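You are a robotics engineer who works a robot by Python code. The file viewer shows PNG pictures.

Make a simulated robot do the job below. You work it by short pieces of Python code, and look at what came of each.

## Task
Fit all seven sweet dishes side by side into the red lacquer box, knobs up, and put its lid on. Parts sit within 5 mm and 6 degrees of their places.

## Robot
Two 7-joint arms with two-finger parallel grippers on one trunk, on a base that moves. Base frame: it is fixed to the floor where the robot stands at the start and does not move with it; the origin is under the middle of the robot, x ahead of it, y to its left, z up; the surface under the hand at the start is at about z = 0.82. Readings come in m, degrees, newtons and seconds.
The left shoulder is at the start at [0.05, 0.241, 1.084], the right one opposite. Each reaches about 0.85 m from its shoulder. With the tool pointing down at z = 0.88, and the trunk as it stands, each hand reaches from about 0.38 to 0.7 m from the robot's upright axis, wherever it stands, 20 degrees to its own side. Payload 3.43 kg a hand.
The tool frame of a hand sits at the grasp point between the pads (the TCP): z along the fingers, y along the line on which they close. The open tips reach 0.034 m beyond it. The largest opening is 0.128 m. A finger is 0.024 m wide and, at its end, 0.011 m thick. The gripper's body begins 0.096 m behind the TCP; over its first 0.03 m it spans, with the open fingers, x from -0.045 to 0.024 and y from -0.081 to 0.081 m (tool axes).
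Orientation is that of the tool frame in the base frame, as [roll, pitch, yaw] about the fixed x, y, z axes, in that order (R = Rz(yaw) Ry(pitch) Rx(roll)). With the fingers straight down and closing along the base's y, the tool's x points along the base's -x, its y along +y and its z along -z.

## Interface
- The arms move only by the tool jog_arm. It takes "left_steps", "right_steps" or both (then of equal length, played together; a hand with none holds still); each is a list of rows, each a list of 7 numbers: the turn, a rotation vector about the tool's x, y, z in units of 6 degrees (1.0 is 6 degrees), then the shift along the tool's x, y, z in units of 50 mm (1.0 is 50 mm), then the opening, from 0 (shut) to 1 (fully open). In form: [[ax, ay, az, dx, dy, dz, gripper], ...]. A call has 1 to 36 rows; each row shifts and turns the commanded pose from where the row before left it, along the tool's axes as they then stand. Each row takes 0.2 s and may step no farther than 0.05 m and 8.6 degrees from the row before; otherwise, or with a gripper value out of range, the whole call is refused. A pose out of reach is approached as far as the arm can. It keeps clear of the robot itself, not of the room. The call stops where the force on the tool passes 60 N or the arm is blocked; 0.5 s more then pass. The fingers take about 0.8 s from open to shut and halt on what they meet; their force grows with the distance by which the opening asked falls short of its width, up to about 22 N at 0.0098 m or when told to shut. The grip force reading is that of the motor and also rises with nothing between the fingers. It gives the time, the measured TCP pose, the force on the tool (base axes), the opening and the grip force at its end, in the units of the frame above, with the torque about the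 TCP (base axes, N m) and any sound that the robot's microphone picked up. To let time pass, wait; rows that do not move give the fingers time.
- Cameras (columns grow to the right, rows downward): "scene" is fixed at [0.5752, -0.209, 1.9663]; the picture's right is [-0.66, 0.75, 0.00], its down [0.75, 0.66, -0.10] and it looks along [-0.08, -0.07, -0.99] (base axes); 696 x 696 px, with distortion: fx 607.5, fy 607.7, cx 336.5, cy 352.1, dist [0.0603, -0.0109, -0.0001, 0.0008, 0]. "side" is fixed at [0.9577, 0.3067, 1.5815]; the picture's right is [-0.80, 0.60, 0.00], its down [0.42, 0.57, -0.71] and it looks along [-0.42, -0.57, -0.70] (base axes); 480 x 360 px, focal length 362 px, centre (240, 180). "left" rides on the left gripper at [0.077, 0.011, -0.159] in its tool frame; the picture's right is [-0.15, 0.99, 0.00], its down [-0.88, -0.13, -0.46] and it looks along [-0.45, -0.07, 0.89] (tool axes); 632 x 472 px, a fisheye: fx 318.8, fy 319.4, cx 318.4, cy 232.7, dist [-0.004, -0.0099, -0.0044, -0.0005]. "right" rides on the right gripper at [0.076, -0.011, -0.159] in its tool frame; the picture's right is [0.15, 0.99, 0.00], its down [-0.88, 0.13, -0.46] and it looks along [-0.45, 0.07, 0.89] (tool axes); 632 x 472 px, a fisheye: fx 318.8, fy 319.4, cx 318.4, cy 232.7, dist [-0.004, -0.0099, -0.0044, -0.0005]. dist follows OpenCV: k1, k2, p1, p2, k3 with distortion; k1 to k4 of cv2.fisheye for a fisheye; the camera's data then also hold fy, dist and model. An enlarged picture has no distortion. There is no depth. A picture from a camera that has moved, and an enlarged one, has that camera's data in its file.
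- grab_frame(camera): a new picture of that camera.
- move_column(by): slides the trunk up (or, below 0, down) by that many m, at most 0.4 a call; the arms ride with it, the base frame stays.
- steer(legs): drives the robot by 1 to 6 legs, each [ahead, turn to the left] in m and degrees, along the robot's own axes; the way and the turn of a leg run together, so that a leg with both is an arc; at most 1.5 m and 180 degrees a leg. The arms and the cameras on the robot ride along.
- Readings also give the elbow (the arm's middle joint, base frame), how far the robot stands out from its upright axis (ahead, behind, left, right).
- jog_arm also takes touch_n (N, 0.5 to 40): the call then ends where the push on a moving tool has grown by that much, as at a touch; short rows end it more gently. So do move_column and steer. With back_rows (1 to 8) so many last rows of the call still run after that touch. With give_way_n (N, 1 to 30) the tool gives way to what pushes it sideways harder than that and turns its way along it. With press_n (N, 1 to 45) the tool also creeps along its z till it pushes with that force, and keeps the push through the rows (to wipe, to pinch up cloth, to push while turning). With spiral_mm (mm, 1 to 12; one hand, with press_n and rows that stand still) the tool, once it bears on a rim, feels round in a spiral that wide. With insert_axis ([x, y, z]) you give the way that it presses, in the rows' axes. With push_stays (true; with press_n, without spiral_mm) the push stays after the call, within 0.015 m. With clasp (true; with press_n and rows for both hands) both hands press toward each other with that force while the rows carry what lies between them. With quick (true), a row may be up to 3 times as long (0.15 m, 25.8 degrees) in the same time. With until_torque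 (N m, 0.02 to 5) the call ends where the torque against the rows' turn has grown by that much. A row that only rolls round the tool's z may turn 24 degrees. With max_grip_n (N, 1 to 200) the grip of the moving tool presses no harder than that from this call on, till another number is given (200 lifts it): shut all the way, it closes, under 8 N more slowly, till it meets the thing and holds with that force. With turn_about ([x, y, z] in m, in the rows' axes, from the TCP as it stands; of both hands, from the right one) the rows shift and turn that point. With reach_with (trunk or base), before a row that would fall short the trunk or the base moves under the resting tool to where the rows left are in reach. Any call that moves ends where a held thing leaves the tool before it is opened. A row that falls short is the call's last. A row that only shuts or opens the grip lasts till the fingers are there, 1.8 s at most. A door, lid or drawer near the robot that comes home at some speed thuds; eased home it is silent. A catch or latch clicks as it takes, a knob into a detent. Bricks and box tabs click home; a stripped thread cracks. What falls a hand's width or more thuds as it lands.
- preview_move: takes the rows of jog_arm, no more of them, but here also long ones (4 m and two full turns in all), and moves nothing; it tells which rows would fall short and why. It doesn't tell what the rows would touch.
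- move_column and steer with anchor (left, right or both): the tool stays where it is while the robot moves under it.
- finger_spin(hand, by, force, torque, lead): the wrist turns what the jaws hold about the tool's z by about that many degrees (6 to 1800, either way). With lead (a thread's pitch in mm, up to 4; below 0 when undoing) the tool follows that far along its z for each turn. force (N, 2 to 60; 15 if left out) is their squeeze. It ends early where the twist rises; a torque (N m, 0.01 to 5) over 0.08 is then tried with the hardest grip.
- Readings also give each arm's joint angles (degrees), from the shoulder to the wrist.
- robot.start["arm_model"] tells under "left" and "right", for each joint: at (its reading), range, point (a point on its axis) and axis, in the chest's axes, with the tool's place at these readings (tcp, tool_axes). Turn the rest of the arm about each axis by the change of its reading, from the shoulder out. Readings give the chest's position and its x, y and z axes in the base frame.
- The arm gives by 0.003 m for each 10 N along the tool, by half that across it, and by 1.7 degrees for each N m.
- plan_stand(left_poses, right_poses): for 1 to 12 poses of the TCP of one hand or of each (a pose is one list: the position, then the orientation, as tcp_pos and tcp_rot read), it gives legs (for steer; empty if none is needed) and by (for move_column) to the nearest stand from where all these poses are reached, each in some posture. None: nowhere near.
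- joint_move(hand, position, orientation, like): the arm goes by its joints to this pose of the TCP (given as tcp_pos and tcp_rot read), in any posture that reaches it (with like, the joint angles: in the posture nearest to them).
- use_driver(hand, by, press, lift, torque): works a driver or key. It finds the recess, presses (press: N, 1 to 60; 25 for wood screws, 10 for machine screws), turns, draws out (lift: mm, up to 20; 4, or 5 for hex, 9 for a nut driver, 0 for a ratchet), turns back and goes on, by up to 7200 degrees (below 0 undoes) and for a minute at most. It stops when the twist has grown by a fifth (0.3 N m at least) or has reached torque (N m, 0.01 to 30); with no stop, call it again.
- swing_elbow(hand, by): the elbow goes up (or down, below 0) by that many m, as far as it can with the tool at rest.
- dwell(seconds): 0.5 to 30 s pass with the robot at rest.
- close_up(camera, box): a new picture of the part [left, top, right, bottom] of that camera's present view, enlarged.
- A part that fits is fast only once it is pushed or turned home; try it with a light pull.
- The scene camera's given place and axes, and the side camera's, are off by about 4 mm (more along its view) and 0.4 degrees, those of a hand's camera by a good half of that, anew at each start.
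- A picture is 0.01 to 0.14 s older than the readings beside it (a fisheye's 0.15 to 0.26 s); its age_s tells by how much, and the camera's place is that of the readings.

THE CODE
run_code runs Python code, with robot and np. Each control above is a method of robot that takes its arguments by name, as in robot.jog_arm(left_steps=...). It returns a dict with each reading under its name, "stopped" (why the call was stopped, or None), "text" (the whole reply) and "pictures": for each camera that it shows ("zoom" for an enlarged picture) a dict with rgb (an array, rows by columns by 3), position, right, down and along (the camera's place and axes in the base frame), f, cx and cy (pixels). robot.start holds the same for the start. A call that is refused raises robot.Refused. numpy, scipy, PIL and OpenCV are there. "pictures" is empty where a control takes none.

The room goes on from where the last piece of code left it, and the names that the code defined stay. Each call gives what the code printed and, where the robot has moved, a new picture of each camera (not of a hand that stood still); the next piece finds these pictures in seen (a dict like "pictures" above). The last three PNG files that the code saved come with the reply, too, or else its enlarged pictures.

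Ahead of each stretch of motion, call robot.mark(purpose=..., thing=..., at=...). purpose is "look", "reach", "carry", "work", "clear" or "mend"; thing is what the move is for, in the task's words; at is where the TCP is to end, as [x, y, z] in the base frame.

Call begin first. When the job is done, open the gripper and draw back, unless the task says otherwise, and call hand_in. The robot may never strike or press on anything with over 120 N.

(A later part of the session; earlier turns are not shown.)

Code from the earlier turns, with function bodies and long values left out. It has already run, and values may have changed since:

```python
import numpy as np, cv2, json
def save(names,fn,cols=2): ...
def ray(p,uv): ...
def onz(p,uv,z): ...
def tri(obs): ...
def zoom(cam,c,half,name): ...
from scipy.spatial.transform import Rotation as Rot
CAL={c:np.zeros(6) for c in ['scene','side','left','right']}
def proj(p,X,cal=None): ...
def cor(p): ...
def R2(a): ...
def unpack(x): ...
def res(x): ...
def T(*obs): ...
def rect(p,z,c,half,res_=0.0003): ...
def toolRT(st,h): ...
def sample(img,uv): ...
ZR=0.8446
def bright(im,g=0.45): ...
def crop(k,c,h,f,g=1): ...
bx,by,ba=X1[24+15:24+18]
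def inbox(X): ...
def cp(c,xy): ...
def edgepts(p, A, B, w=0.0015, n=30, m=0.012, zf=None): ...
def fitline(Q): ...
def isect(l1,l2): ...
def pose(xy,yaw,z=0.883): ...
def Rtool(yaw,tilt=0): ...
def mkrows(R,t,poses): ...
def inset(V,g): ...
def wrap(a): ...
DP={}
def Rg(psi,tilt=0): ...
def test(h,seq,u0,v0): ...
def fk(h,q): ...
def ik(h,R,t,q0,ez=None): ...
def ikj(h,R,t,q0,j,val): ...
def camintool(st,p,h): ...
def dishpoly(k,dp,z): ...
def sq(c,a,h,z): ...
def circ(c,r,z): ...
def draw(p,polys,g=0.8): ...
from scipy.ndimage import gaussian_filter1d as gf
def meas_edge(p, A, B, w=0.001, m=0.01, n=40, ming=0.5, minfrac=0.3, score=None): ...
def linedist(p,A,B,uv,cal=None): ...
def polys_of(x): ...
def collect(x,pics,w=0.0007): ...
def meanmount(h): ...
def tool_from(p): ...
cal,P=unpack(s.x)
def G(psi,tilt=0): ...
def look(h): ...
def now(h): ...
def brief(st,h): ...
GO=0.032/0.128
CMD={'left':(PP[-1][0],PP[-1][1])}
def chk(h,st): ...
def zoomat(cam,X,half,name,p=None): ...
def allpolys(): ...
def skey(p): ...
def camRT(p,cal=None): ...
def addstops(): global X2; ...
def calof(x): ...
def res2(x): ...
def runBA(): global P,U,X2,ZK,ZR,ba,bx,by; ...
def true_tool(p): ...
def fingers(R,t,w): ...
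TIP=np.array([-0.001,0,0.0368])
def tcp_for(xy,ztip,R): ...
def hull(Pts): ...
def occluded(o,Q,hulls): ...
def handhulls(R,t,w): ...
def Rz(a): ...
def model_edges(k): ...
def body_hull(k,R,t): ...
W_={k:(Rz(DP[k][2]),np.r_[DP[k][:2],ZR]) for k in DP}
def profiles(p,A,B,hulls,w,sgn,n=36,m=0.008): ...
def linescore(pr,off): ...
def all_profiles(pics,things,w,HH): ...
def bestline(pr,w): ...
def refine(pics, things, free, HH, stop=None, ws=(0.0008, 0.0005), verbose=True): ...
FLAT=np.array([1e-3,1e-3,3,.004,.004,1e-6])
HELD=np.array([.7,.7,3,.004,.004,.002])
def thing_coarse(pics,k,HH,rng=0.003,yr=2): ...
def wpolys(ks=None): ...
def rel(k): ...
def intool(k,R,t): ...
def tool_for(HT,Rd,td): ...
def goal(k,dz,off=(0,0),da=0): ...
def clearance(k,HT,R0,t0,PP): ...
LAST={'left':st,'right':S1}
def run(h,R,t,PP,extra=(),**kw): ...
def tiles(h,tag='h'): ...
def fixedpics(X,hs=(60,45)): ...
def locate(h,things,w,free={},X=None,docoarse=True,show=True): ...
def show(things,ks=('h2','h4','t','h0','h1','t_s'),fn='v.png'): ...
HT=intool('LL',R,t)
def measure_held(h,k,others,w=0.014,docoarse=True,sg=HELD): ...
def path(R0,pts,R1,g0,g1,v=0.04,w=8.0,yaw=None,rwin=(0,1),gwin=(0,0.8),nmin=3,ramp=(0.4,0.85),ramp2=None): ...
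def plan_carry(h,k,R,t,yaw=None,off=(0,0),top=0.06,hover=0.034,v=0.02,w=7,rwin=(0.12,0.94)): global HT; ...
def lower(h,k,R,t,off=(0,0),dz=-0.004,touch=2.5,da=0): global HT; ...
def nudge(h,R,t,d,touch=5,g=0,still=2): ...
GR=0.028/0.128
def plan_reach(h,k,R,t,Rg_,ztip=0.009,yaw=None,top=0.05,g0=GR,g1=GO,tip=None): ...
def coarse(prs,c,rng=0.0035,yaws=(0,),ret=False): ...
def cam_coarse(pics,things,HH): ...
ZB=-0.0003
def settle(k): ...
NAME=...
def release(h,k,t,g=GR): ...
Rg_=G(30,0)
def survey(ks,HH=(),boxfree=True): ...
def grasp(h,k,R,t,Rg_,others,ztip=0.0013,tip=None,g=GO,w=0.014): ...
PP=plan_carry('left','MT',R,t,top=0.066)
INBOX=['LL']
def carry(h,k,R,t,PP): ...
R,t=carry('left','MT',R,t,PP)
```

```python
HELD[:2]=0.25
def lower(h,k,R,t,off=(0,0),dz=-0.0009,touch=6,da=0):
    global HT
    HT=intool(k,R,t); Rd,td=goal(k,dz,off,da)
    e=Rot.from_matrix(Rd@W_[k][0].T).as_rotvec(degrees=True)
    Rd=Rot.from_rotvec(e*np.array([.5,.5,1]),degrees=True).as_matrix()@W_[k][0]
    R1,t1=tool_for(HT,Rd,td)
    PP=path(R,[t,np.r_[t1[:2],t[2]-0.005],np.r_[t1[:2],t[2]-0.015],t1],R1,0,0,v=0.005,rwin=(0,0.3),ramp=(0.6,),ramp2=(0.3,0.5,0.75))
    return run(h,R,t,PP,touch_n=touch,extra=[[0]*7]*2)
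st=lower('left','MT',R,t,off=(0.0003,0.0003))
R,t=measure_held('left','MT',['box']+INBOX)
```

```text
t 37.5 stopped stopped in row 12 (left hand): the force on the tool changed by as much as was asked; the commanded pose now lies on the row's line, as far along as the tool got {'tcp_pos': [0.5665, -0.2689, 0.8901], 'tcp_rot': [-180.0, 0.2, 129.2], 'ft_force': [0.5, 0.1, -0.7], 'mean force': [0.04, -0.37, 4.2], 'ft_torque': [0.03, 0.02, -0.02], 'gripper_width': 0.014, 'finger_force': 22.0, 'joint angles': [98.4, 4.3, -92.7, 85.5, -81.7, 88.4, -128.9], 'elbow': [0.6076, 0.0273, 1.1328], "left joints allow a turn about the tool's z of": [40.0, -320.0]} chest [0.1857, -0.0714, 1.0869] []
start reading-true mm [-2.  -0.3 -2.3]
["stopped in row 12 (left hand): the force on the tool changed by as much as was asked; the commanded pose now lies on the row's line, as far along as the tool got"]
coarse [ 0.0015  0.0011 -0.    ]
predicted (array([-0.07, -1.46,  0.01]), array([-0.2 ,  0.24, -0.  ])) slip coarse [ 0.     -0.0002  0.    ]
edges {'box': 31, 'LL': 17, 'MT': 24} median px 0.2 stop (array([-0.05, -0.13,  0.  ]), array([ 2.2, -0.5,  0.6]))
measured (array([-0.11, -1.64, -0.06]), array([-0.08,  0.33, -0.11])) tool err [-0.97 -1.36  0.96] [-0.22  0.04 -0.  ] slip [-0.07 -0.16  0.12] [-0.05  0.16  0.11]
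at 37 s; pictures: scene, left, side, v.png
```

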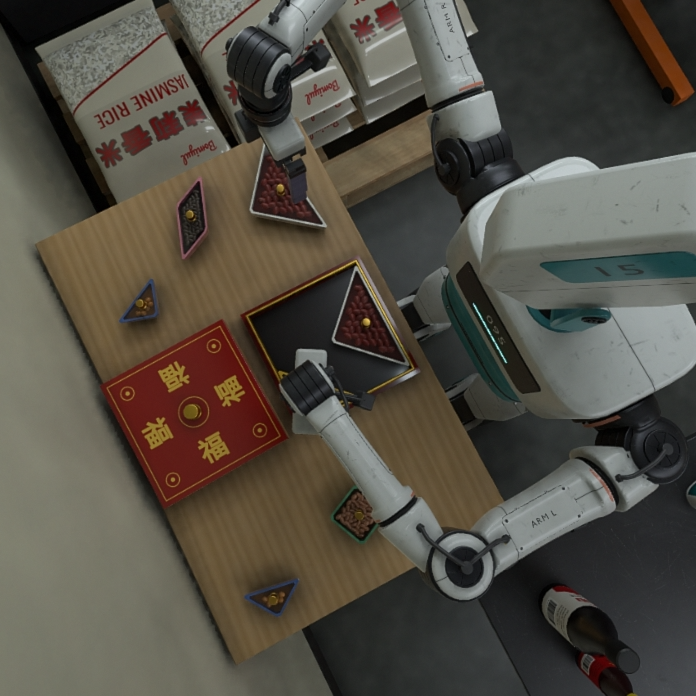

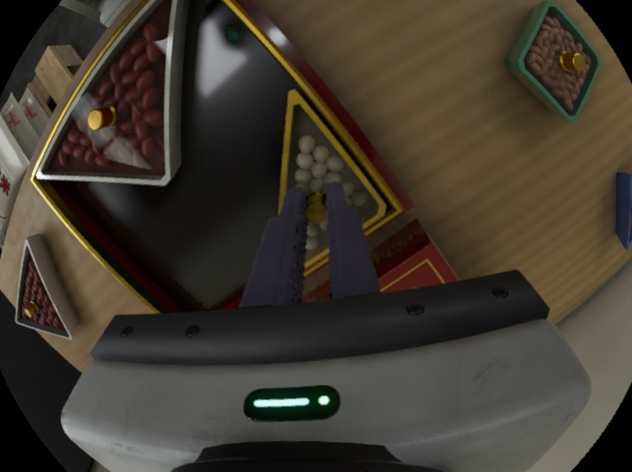

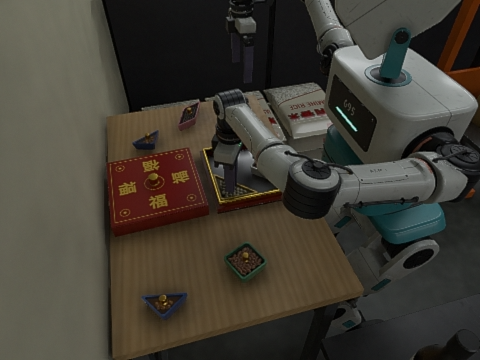

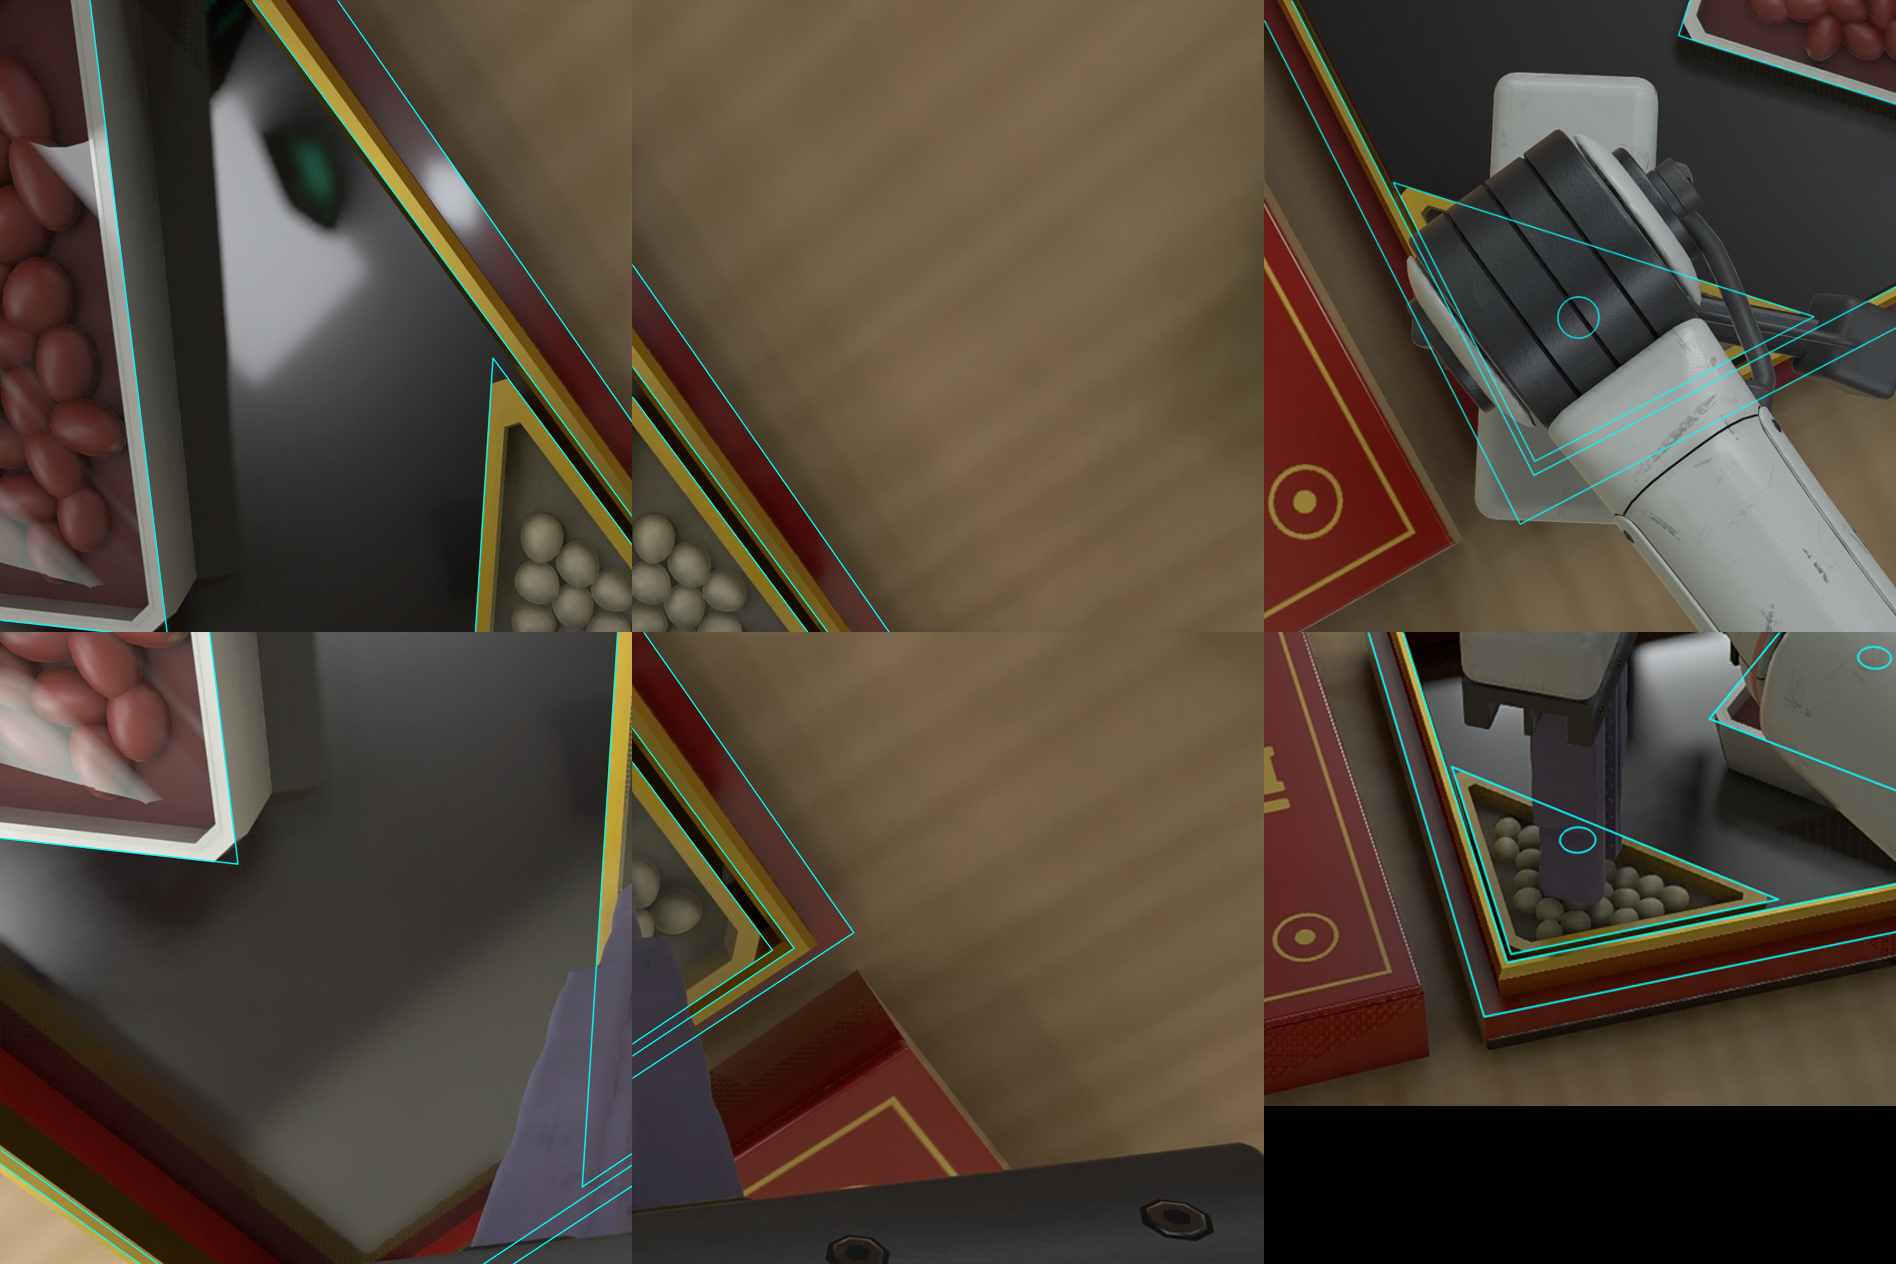

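```python
def snug(h,k,R,t,off,down=0.0005):
    d=np.array(off)-rel(k)[0][:2]/1000; t1=t+W_['box'][0]@np.r_[d,0]
    R1=Rz(-rel(k)[1][2])@R; c=W_[k][1]; t1=t1+(Rz(-rel(k)[1][2])-np.eye(3))@(t-c)
    st=run(h,R,t,[(R1,t1,0),(R1,t1-[0,0,down],0)],extra=[[0]*7]*2)
    return measure_held(h,k,['box']+INBOX)
R,t=snug('left','MT',R,t,(0.0004,0.0004))
```

```text
t 38.3 stopped None {'tcp_pos': [0.5667, -0.268, 0.8909], 'tcp_rot': [180.0, 0.3, 129.2], 'ft_force': [0.4, 0.2, -0.8], 'mean force': [-0.38, -0.28, 0.15], 'ft_torque': [0.06, 0.03, 0.02], 'gripper_width': 0.014, 'finger_force': 21.8, 'joint angles': [98.4, 4.8, -92.7, 86.0, -81.7, 88.4, -129.0], 'elbow': [0.606, 0.0308, 1.1312], "left joints allow a turn about the tool's z of": [40.0, -320.0]} chest [0.1857, -0.0714, 1.087] []
start reading-true mm [-0.2  0.5 -0.4]
coarse [ 0.0019  0.0025 -0.0008]
predicted (array([0.09, 0.96, 0.01]), array([-0.06,  0.3 , -0.04])) slip coarse [ 0.     -0.0002  0.    ]
edges {'box': 32, 'LL': 14, 'MT': 22} median px 0.21 stop (array([-0.1 , -0.15,  0.15]), array([ 3.2, -1.4,  0.3]))
measured (array([-0.01,  0.81,  0.02]), array([-0.06,  0.29, -0.08])) tool err [-0.26  0.54  0.58] [-0.01 -0.04 -0.13] slip [-0.07 -0.16  0.13] [-0.06  0.16  0.06]
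at 38 s; pictures: scene, side, v.png
```

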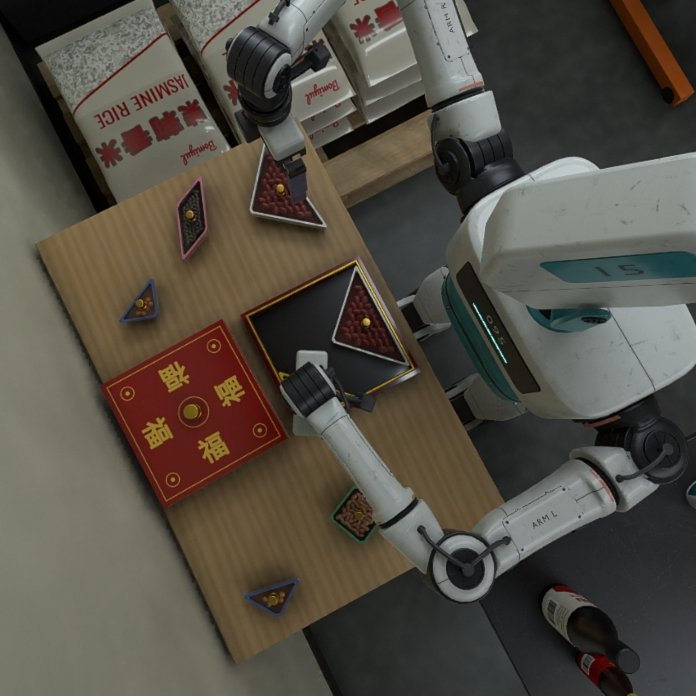

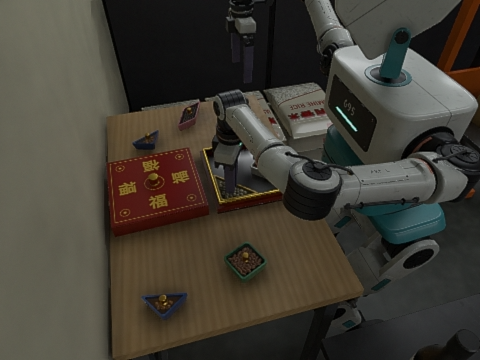

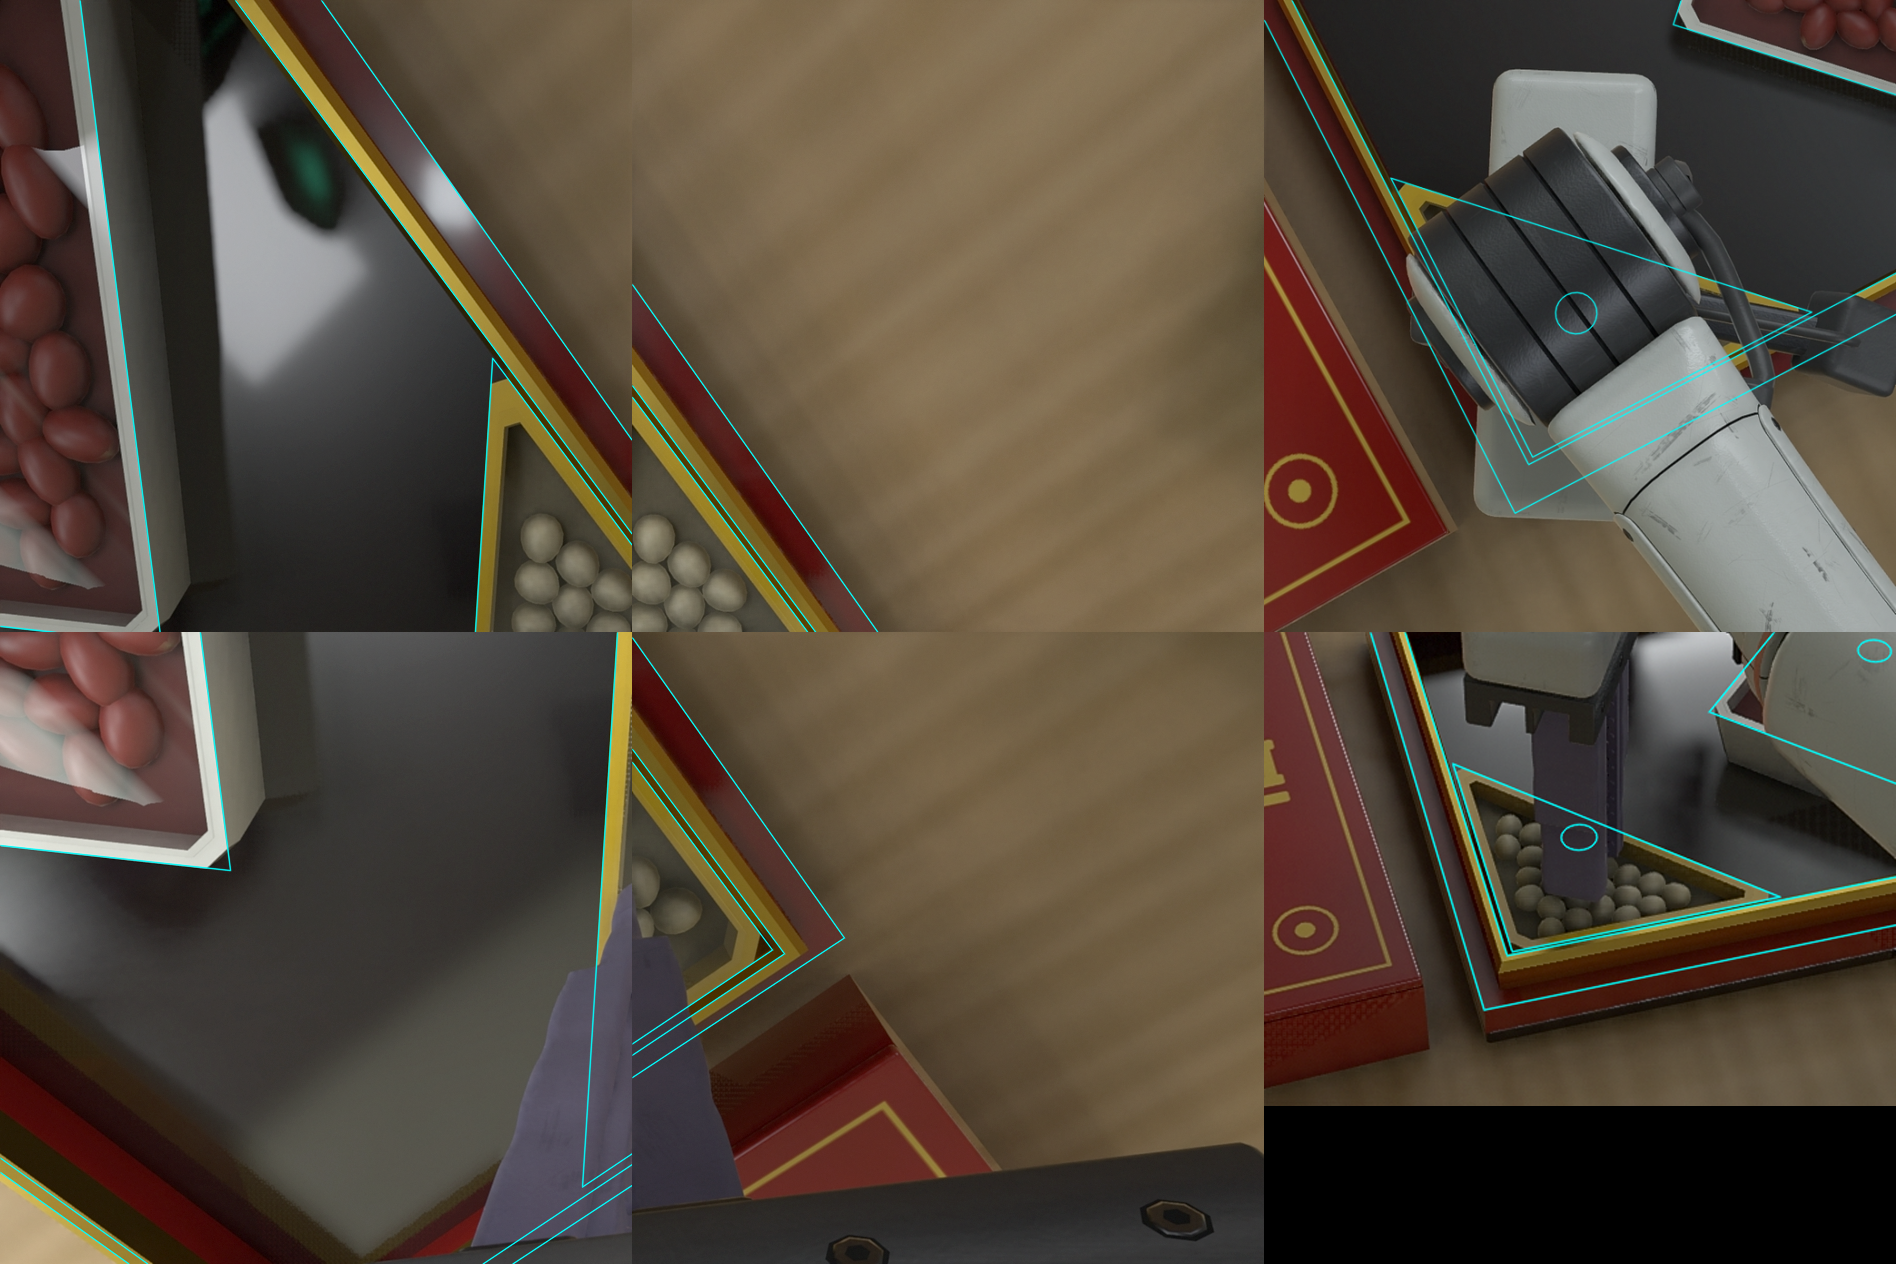

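```python
ZB=-0.0001
settle('MT'); INBOX.append('MT')
release('left','MT',t)
PP=plan_reach('left','SQ',R,t,G(-10),ztip=0.04)
robot.mark(purpose='reach',thing=NAME['SQ'],at=PP[-1][1].tolist())
st=run('left',R,t,PP)
survey(INBOX)
Rg_=G(-10); tg=tcp_for(W_['LR'][1],ZR+0.035,Rg_)
q,e=ik('right',Rg(-10),Rz(21)@(tg-np.array(st['chest position'])),np.array([103,95,-87,124,99,-104,41.]),0.0); print(q.round(0),e)
qa=np.array(st['right_joint angles'])
for s_ in np.linspace(0,1,9):
    R_,t_,pts=fk('right',qa+(q-qa)*s_); print(t_+[0,0,1.087],R_[:,2],pts[3])
```

```text
opened 0.0279 [-0.6, -0.1, -0.5] None
11 every row is in reach
t 41.7 stopped None {'tcp_pos': [0.668, -0.0674, 0.9206], 'tcp_rot': [-179.9, 0.0, 149.4], 'ft_force': [0.0, -0.3, 0.0], 'ft_torque': [-0.03, 0.01, 0.03], 'gripper_width': 0.0308, 'finger_force': 0.1, 'joint angles': [100.8, 41.4, -91.2, 103.3, -80.7, 93.9, -127.5], 'elbow': [0.6116, 0.2294, 1.1316], "left joints allow a turn about the tool's z of": [40.0, -300.0]} chest [0.1871, -0.0714, 1.089] []
start reading-true mm [-1.  -0.8  0.3]
edges {'box': 28, 'LL': 23, 'MT': 19} median px 0.15 stop 
box moved [-0.01 -0.11] {'LL': (array([-0.84, -0.05]), np.float64(-0.04)), 'MT': (array([-0.21,  0.91]), np.float64(-0.02))}
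[  99.   96.  -85.  125.   97. -102.   40.] 1.3620033235181451e-05
[ 0.2964 -0.4056  1.0394] [-0.0007 -0.0002 -1.    ] [ 0.0329 -0.5295  0.1142]
[ 0.29   -0.4219  1.0239] [ 0.0048  0.0081 -1.    ] [ 0.0197 -0.5345  0.0976]
[ 0.2853 -0.4326  1.0065] [ 0.0072  0.0203 -0.9998] [ 0.0111 -0.5389  0.0795]
[ 0.2831 -0.4382  0.9882] [ 0.0072  0.0329 -0.9994] [ 0.007  -0.5427  0.0613]
[ 0.2833 -0.4393  0.9701] [ 0.0055  0.0426 -0.9991] [ 0.0073 -0.5457  0.0439]
[ 0.2859 -0.4368  0.9531] [ 0.003   0.0463 -0.9989] [ 0.0115 -0.5481  0.0284]
[ 0.2902 -0.4319  0.938 ] [ 0.0005  0.0415 -0.9991] [ 0.0188 -0.5499  0.0155]
[ 0.2958 -0.4259  0.9251] [-0.0009  0.0264 -0.9997] [ 0.0285 -0.551   0.0059]
[ 0.3021 -0.42    0.9148] [ 0. -0. -1.] [ 0.0395 -0.5516 -0.    ]
at 42 s; pictures: scene, left, side, s.png
```

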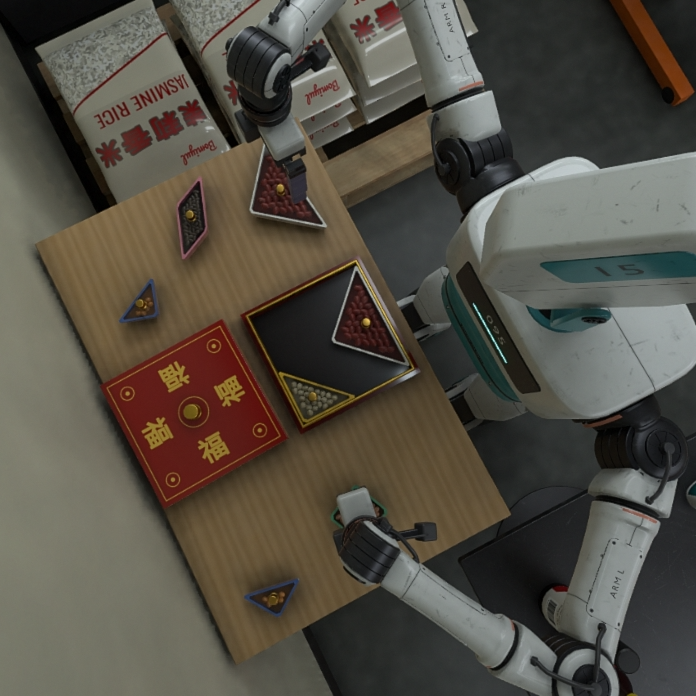

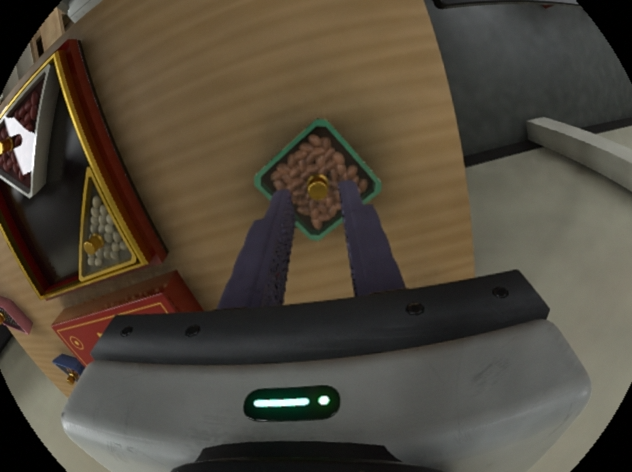

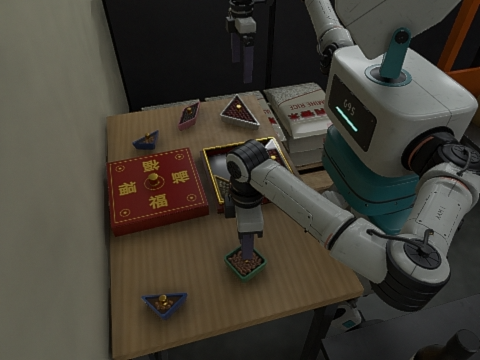

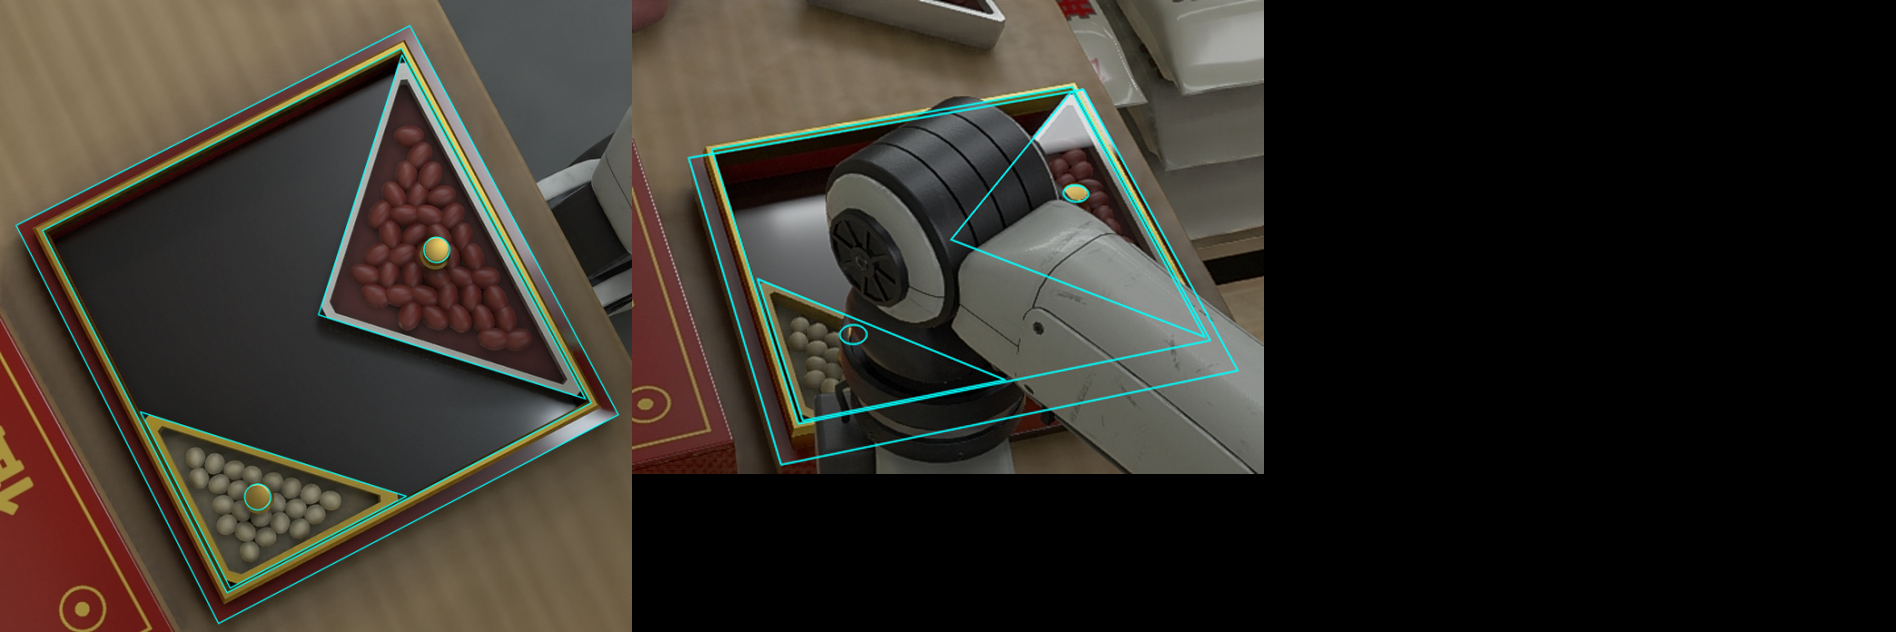

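```python
tg=tcp_for(W_['LR'][1],ZR+0.07,Rg_)
q,e=ik('right',Rg(-10),Rz(21)@(tg-np.array(st['chest position'])),np.array([103,95,-87,124,99,-104,41.]),0.002); print(q.round(0),e)
robot.mark(purpose='reach',thing=NAME['LR'],at=tcp_for(W_['LR'][1],ZR+0.001,Rg_).tolist())
st=robot.joint_move(hand='right',position=tg.tolist(),orientation=Rot.from_matrix(Rg_).as_euler('xyz',degrees=True).tolist(),like=q.tolist()); brief(st,'right'); LAST['right']=st
CMD['right']=(Rg_,tg)
R,t=Rg_,tg
tg=tcp_for(W_['LR'][1],ZR+0.010,Rg_)
PP=path(R,[t,tg],Rg_,1,GO,v=0.025,gwin=(0,0.7),ramp=(0.6,),ramp2=(0.15,0.4,0.7))
st=run('right',R,t,PP,extra=[[0]*6+[GO]]*2)
R,t=locate('right',['LR','box'],0.032)
```

```text
[ 106.   94.  -84.  123.  101. -108.   42.] 8.542168180008191e-06
t 44.8 stopped None {'tcp_pos': [0.3189, -0.5706, 0.9511], 'tcp_rot': [180.0, 0.2, 148.9], 'ft_force': [0.3, 0.7, 0.1], 'ft_torque': [-0.01, 0.03, 0.0], 'gripper_width': 0.128, 'finger_force': 0.0, 'joint angles': [99.4, 93.6, -78.0, 123.4, 101.6, -107.9, 41.7], 'elbow': [0.0339, -0.6021, 1.0922]} chest [0.1871, -0.0713, 1.0886] []
t 46.2 stopped None {'tcp_pos': [0.3191, -0.572, 0.8919], 'tcp_rot': [-179.7, -0.2, 148.8], 'ft_force': [-0.3, -0.5, -0.5], 'mean force': [-0.15, -0.08, 0.03], 'ft_torque': [0.01, -0.02, -0.02], 'gripper_width': 0.0317, 'finger_force': 0.0, 'joint angles': [92.2, 96.0, -83.4, 125.9, 95.0, -97.5, 40.4], 'elbow': [0.0242, -0.6006, 1.0892], "right joints allow a turn about the tool's z of": [130.0, -210.0]} chest [0.187, -0.0713, 1.0886] []
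start reading-true mm [ 0.3  1.1 -0.7]
coarse [-0.0007 -0.0007  0.0007]
edges {'LR': 27, 'box': 10} median px 0.08 stop (array([-0.05, -0.13, -0.07]), array([-0.2, -0.1, -1. ]))
tool err [1.08 0.09 0.03] [-0.08  0.23  0.01] LR in tool [-0.0003 -0.0005  0.0468]
at 46 s; pictures: scene, right, side
```

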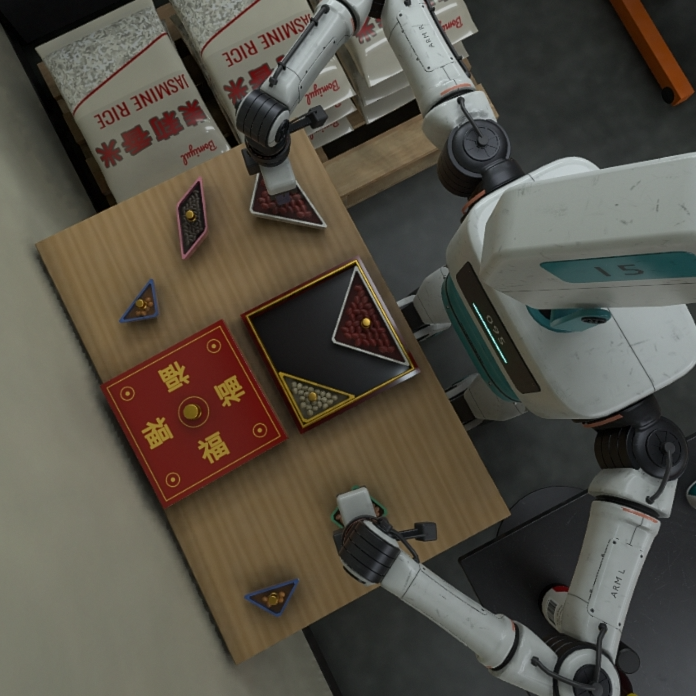

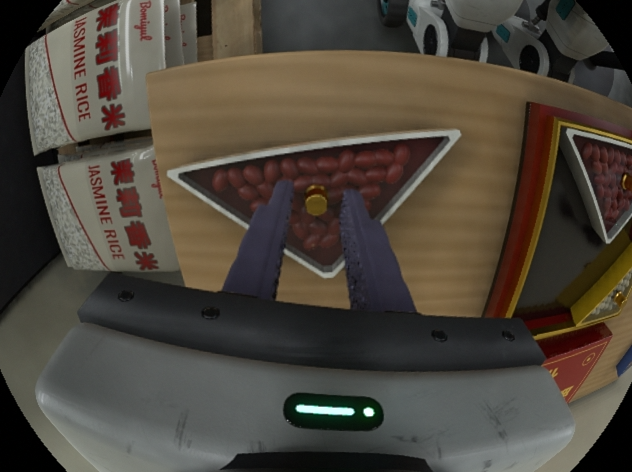

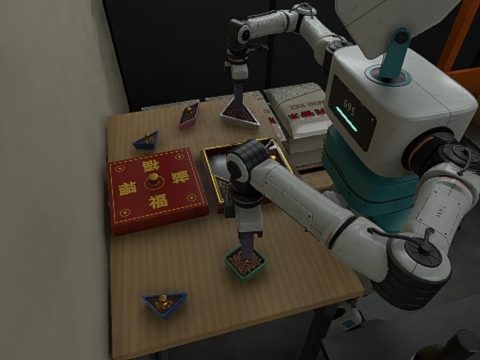

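```python
R,t=grasp('right','LR',R,t,Rg_,['box'],ztip=0.001)
def plan_carry(h,k,R,t,yaw=None,off=(0,0),top=0.066,hover=0.034,v=0.02,w=7,rwin=(0.12,0.94)):
    global HT
    HT=intool(k,R,t); R1,t1=tool_for(HT,*goal(k,hover,off)); zt=t1[2]-hover+top
    if yaw is None: yaw=-rel(k)[1][2]
    PP=path(R,[t,t+[0,0,0.015],np.r_[t[:2],zt],np.r_[t1[:2],zt],t1+[0,0,0.004],t1],R1,0,0,v=v,w=w,yaw=yaw,rwin=rwin,ramp=(0.07,0.18,0.35,0.55,0.78),ramp2=(0.12,0.3,0.55,0.8))
    print(len(PP),'rows; clearance',clearance(k,HT,R,t,PP),robot.preview_move(**{h+'_steps':mkrows(R,t,PP[-35:]+[(R1,t1-[0,0,hover+.003],0)])})['text']); return PP
def carry(h,k,R,t,PP):
    robot.mark(purpose='carry',thing=NAME[k],at=tool_for(HT,*goal(k,ZB))[1].tolist())
    st=run(h,R,t,PP,extra=[[0]*7]*2)
    if st['stopped']: raise RuntimeError(st['stopped'])
    return measure_held(h,k,['box']+INBOX)
PP=plan_carry('right','LR',R,t,w=6,rwin=(0.1,0.88))
def seqtest(h,R,t,seq,pre=()):
    poses=list(pre)
    for k,psi,tilt,dl in seq:
        a=W_[k][1]; b=goal(k,0)[1]
        z0,z1=(0.846,0.854) if k!='lid' else (0.860,0.88)
        Ra=G(psi,tilt);Rb=G(psi+dl,tilt);Rm=G(psi+dl/2,tilt)
        poses+=[(Ra,tcp_for(a,z0+.04,Ra),.3),(Ra,tcp_for(a,z0,Ra),.3),(Ra,tcp_for(a,z0+.06,Ra),.3),(Rm,tcp_for((a+b)/2,z0+.08,Rm),.3),(Rb,tcp_for(b,z1+.06,Rb),.3),(Rb,tcp_for(b,z1,Rb),.3),(Rb,tcp_for(b,z1+.05,Rb),.3)]
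    print(seq,robot.preview_move(**{h+'_steps':mkrows(R,t,poses)})['text'])
for tl in (0,4,7): seqtest('right',R,t,[('PA',50,0,-70),('SR',-15,tl,62),('lid',15,tl,-2)],pre=PP[4::4]+[PP[-1]])
```

```text
t 47.1 stopped None {'tcp_pos': [0.3173, -0.5711, 0.8824], 'tcp_rot': [179.7, -0.1, 148.9], 'ft_force': [-1.3, 1.2, 1.9], 'ft_torque': [-0.04, 0.01, -0.02], 'gripper_width': 0.0317, 'finger_force': 0.2, 'joint angles': [91.1, 97.0, -84.3, 126.3, 94.2, -95.5, 39.6], 'elbow': [0.0208, -0.597, 1.0864], "right joints allow a turn about the tool's z of": [130.0, -210.0]} chest [0.1871, -0.0712, 1.0886] []
start reading-true mm [-0.6 -0.3  0.1]
t 48.1 stopped None {'tcp_pos': [0.3173, -0.571, 0.8826], 'tcp_rot': [179.7, 0.0, 148.9], 'ft_force': [0.1, 0.8, 0.6], 'mean force': [-0.07, 0.31, 0.8], 'ft_torque': [-0.01, -0.02, 0.0], 'gripper_width': 0.0143, 'finger_force': 21.9, 'joint angles': [91.2, 97.0, -84.3, 126.3, 94.2, -95.5, 39.7], 'elbow': [0.0208, -0.597, 1.0864], "right joints allow a turn about the tool's z of": [130.0, -210.0]} chest [0.1871, -0.0712, 1.0886] []
coarse [-0.0009 -0.0013 -0.    ]
edges {'LR': 27, 'box': 12} median px 0.11 stop (array([-0.05, -0.06, -0.06]), array([-1.5, -0.4, -0.3]))
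tool err [-0.9  -0.2   0.32] [ 0.28 -0.21 -0.01] LR in tool [-0.0018 -0.0001  0.0381]
moved [-0.14 -0.47] tips over cover 1.3
25 rows; clearance [73, 72, 72, 71, 68, 62, 52, 43, 37, 38, 39, 40, 40, 40, 40, 40, 40, 40, 39, 37, 34, 27, 17, 11, 9] every row is in reach
[('PA', 50, 0, -70), ('SR', -15, 0, 62), ('lid', 15, 0, -2)] every row is in reach
[('PA', 50, 0, -70), ('SR', -15, 4, 62), ('lid', 15, 4, -2)] every row is in reach
[('PA', 50, 0, -70), ('SR', -15, 7, 62), ('lid', 15, 7, -2)] every row is in reach
at 48 s; pictures: scene, right, side, v.png
```

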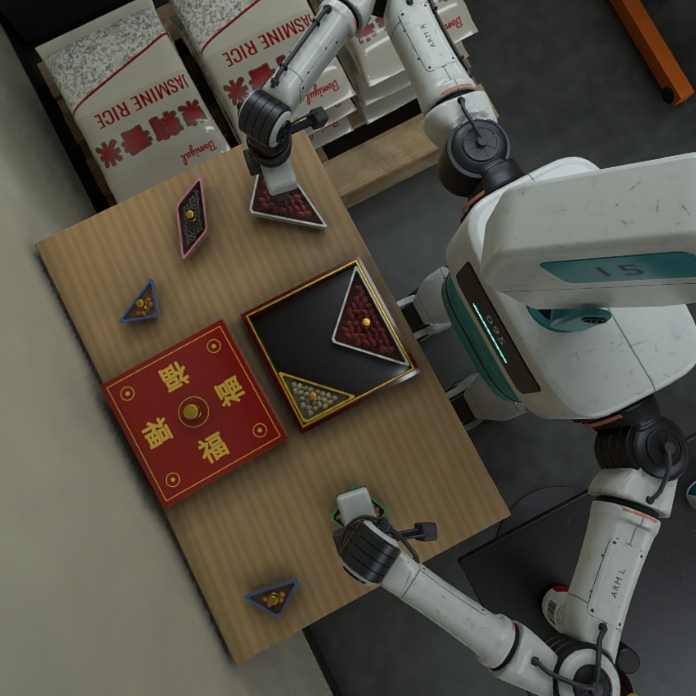

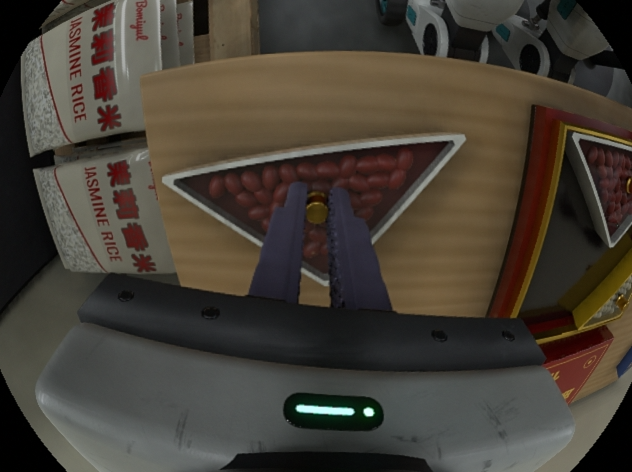

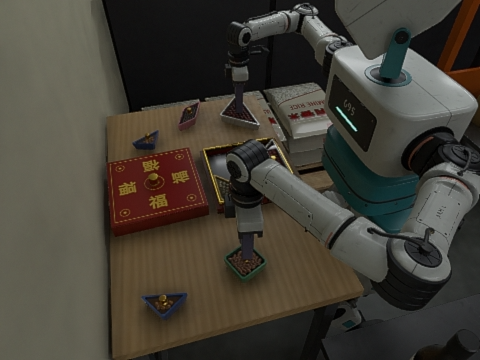

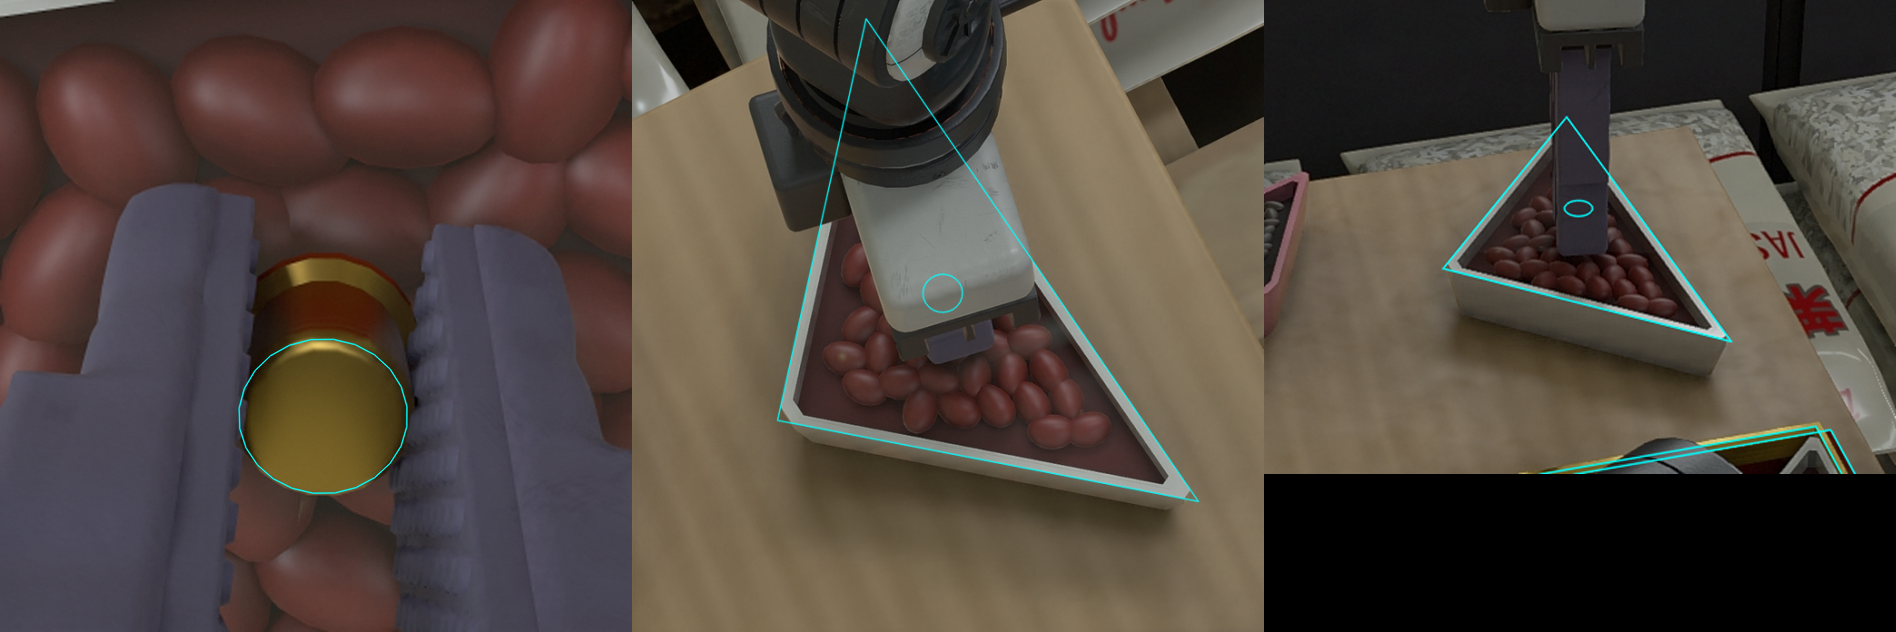

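```python
R,t=carry('right','LR',R,t,PP)
```

```text
t 53.6 stopped None {'tcp_pos': [0.4458, -0.3807, 0.9235], 'tcp_rot': [179.8, 0.1, -127.7], 'ft_force': [-0.4, 1.0, -1.7], 'mean force': [0.1, -0.06, -2.64], 'ft_torque': [0.02, 0.05, 0.01], 'gripper_width': 0.0143, 'finger_force': 21.5, 'joint angles': [95.7, 52.7, -81.2, 125.4, 100.9, -98.9, 0.5], 'elbow': [0.2511, -0.6063, 1.1099], "right joints allow a turn about the tool's z of": [170.0, -170.0]} chest [0.1863, -0.0719, 1.0876] []
start reading-true mm [-0.4  1.  -0.5]
coarse [ 0.0007 -0.0003 -0.0008]
predicted (array([ 0.11, -0.69, 32.02]), array([-0.08,  0.02, -0.15])) slip coarse [0. 0. 0.]
edges {'box': 34, 'LL': 12, 'MT': 0, 'LR': 23} median px 0.14 stop (array([-0.04, -0.09, -0.02]), array([-0.3, -0.4,  0.6]))
measured (array([-0.1 , -0.77, 32.17]), array([-0.07, -0.1 , -0.19])) tool err [-0.34 -0.63 -1.98] [-0.05 -0.05 -0.16] slip [ 0.06  0.04 -0.16] [0.05 0.03 0.02]
at 54 s; pictures: scene, right, side, v.png
```

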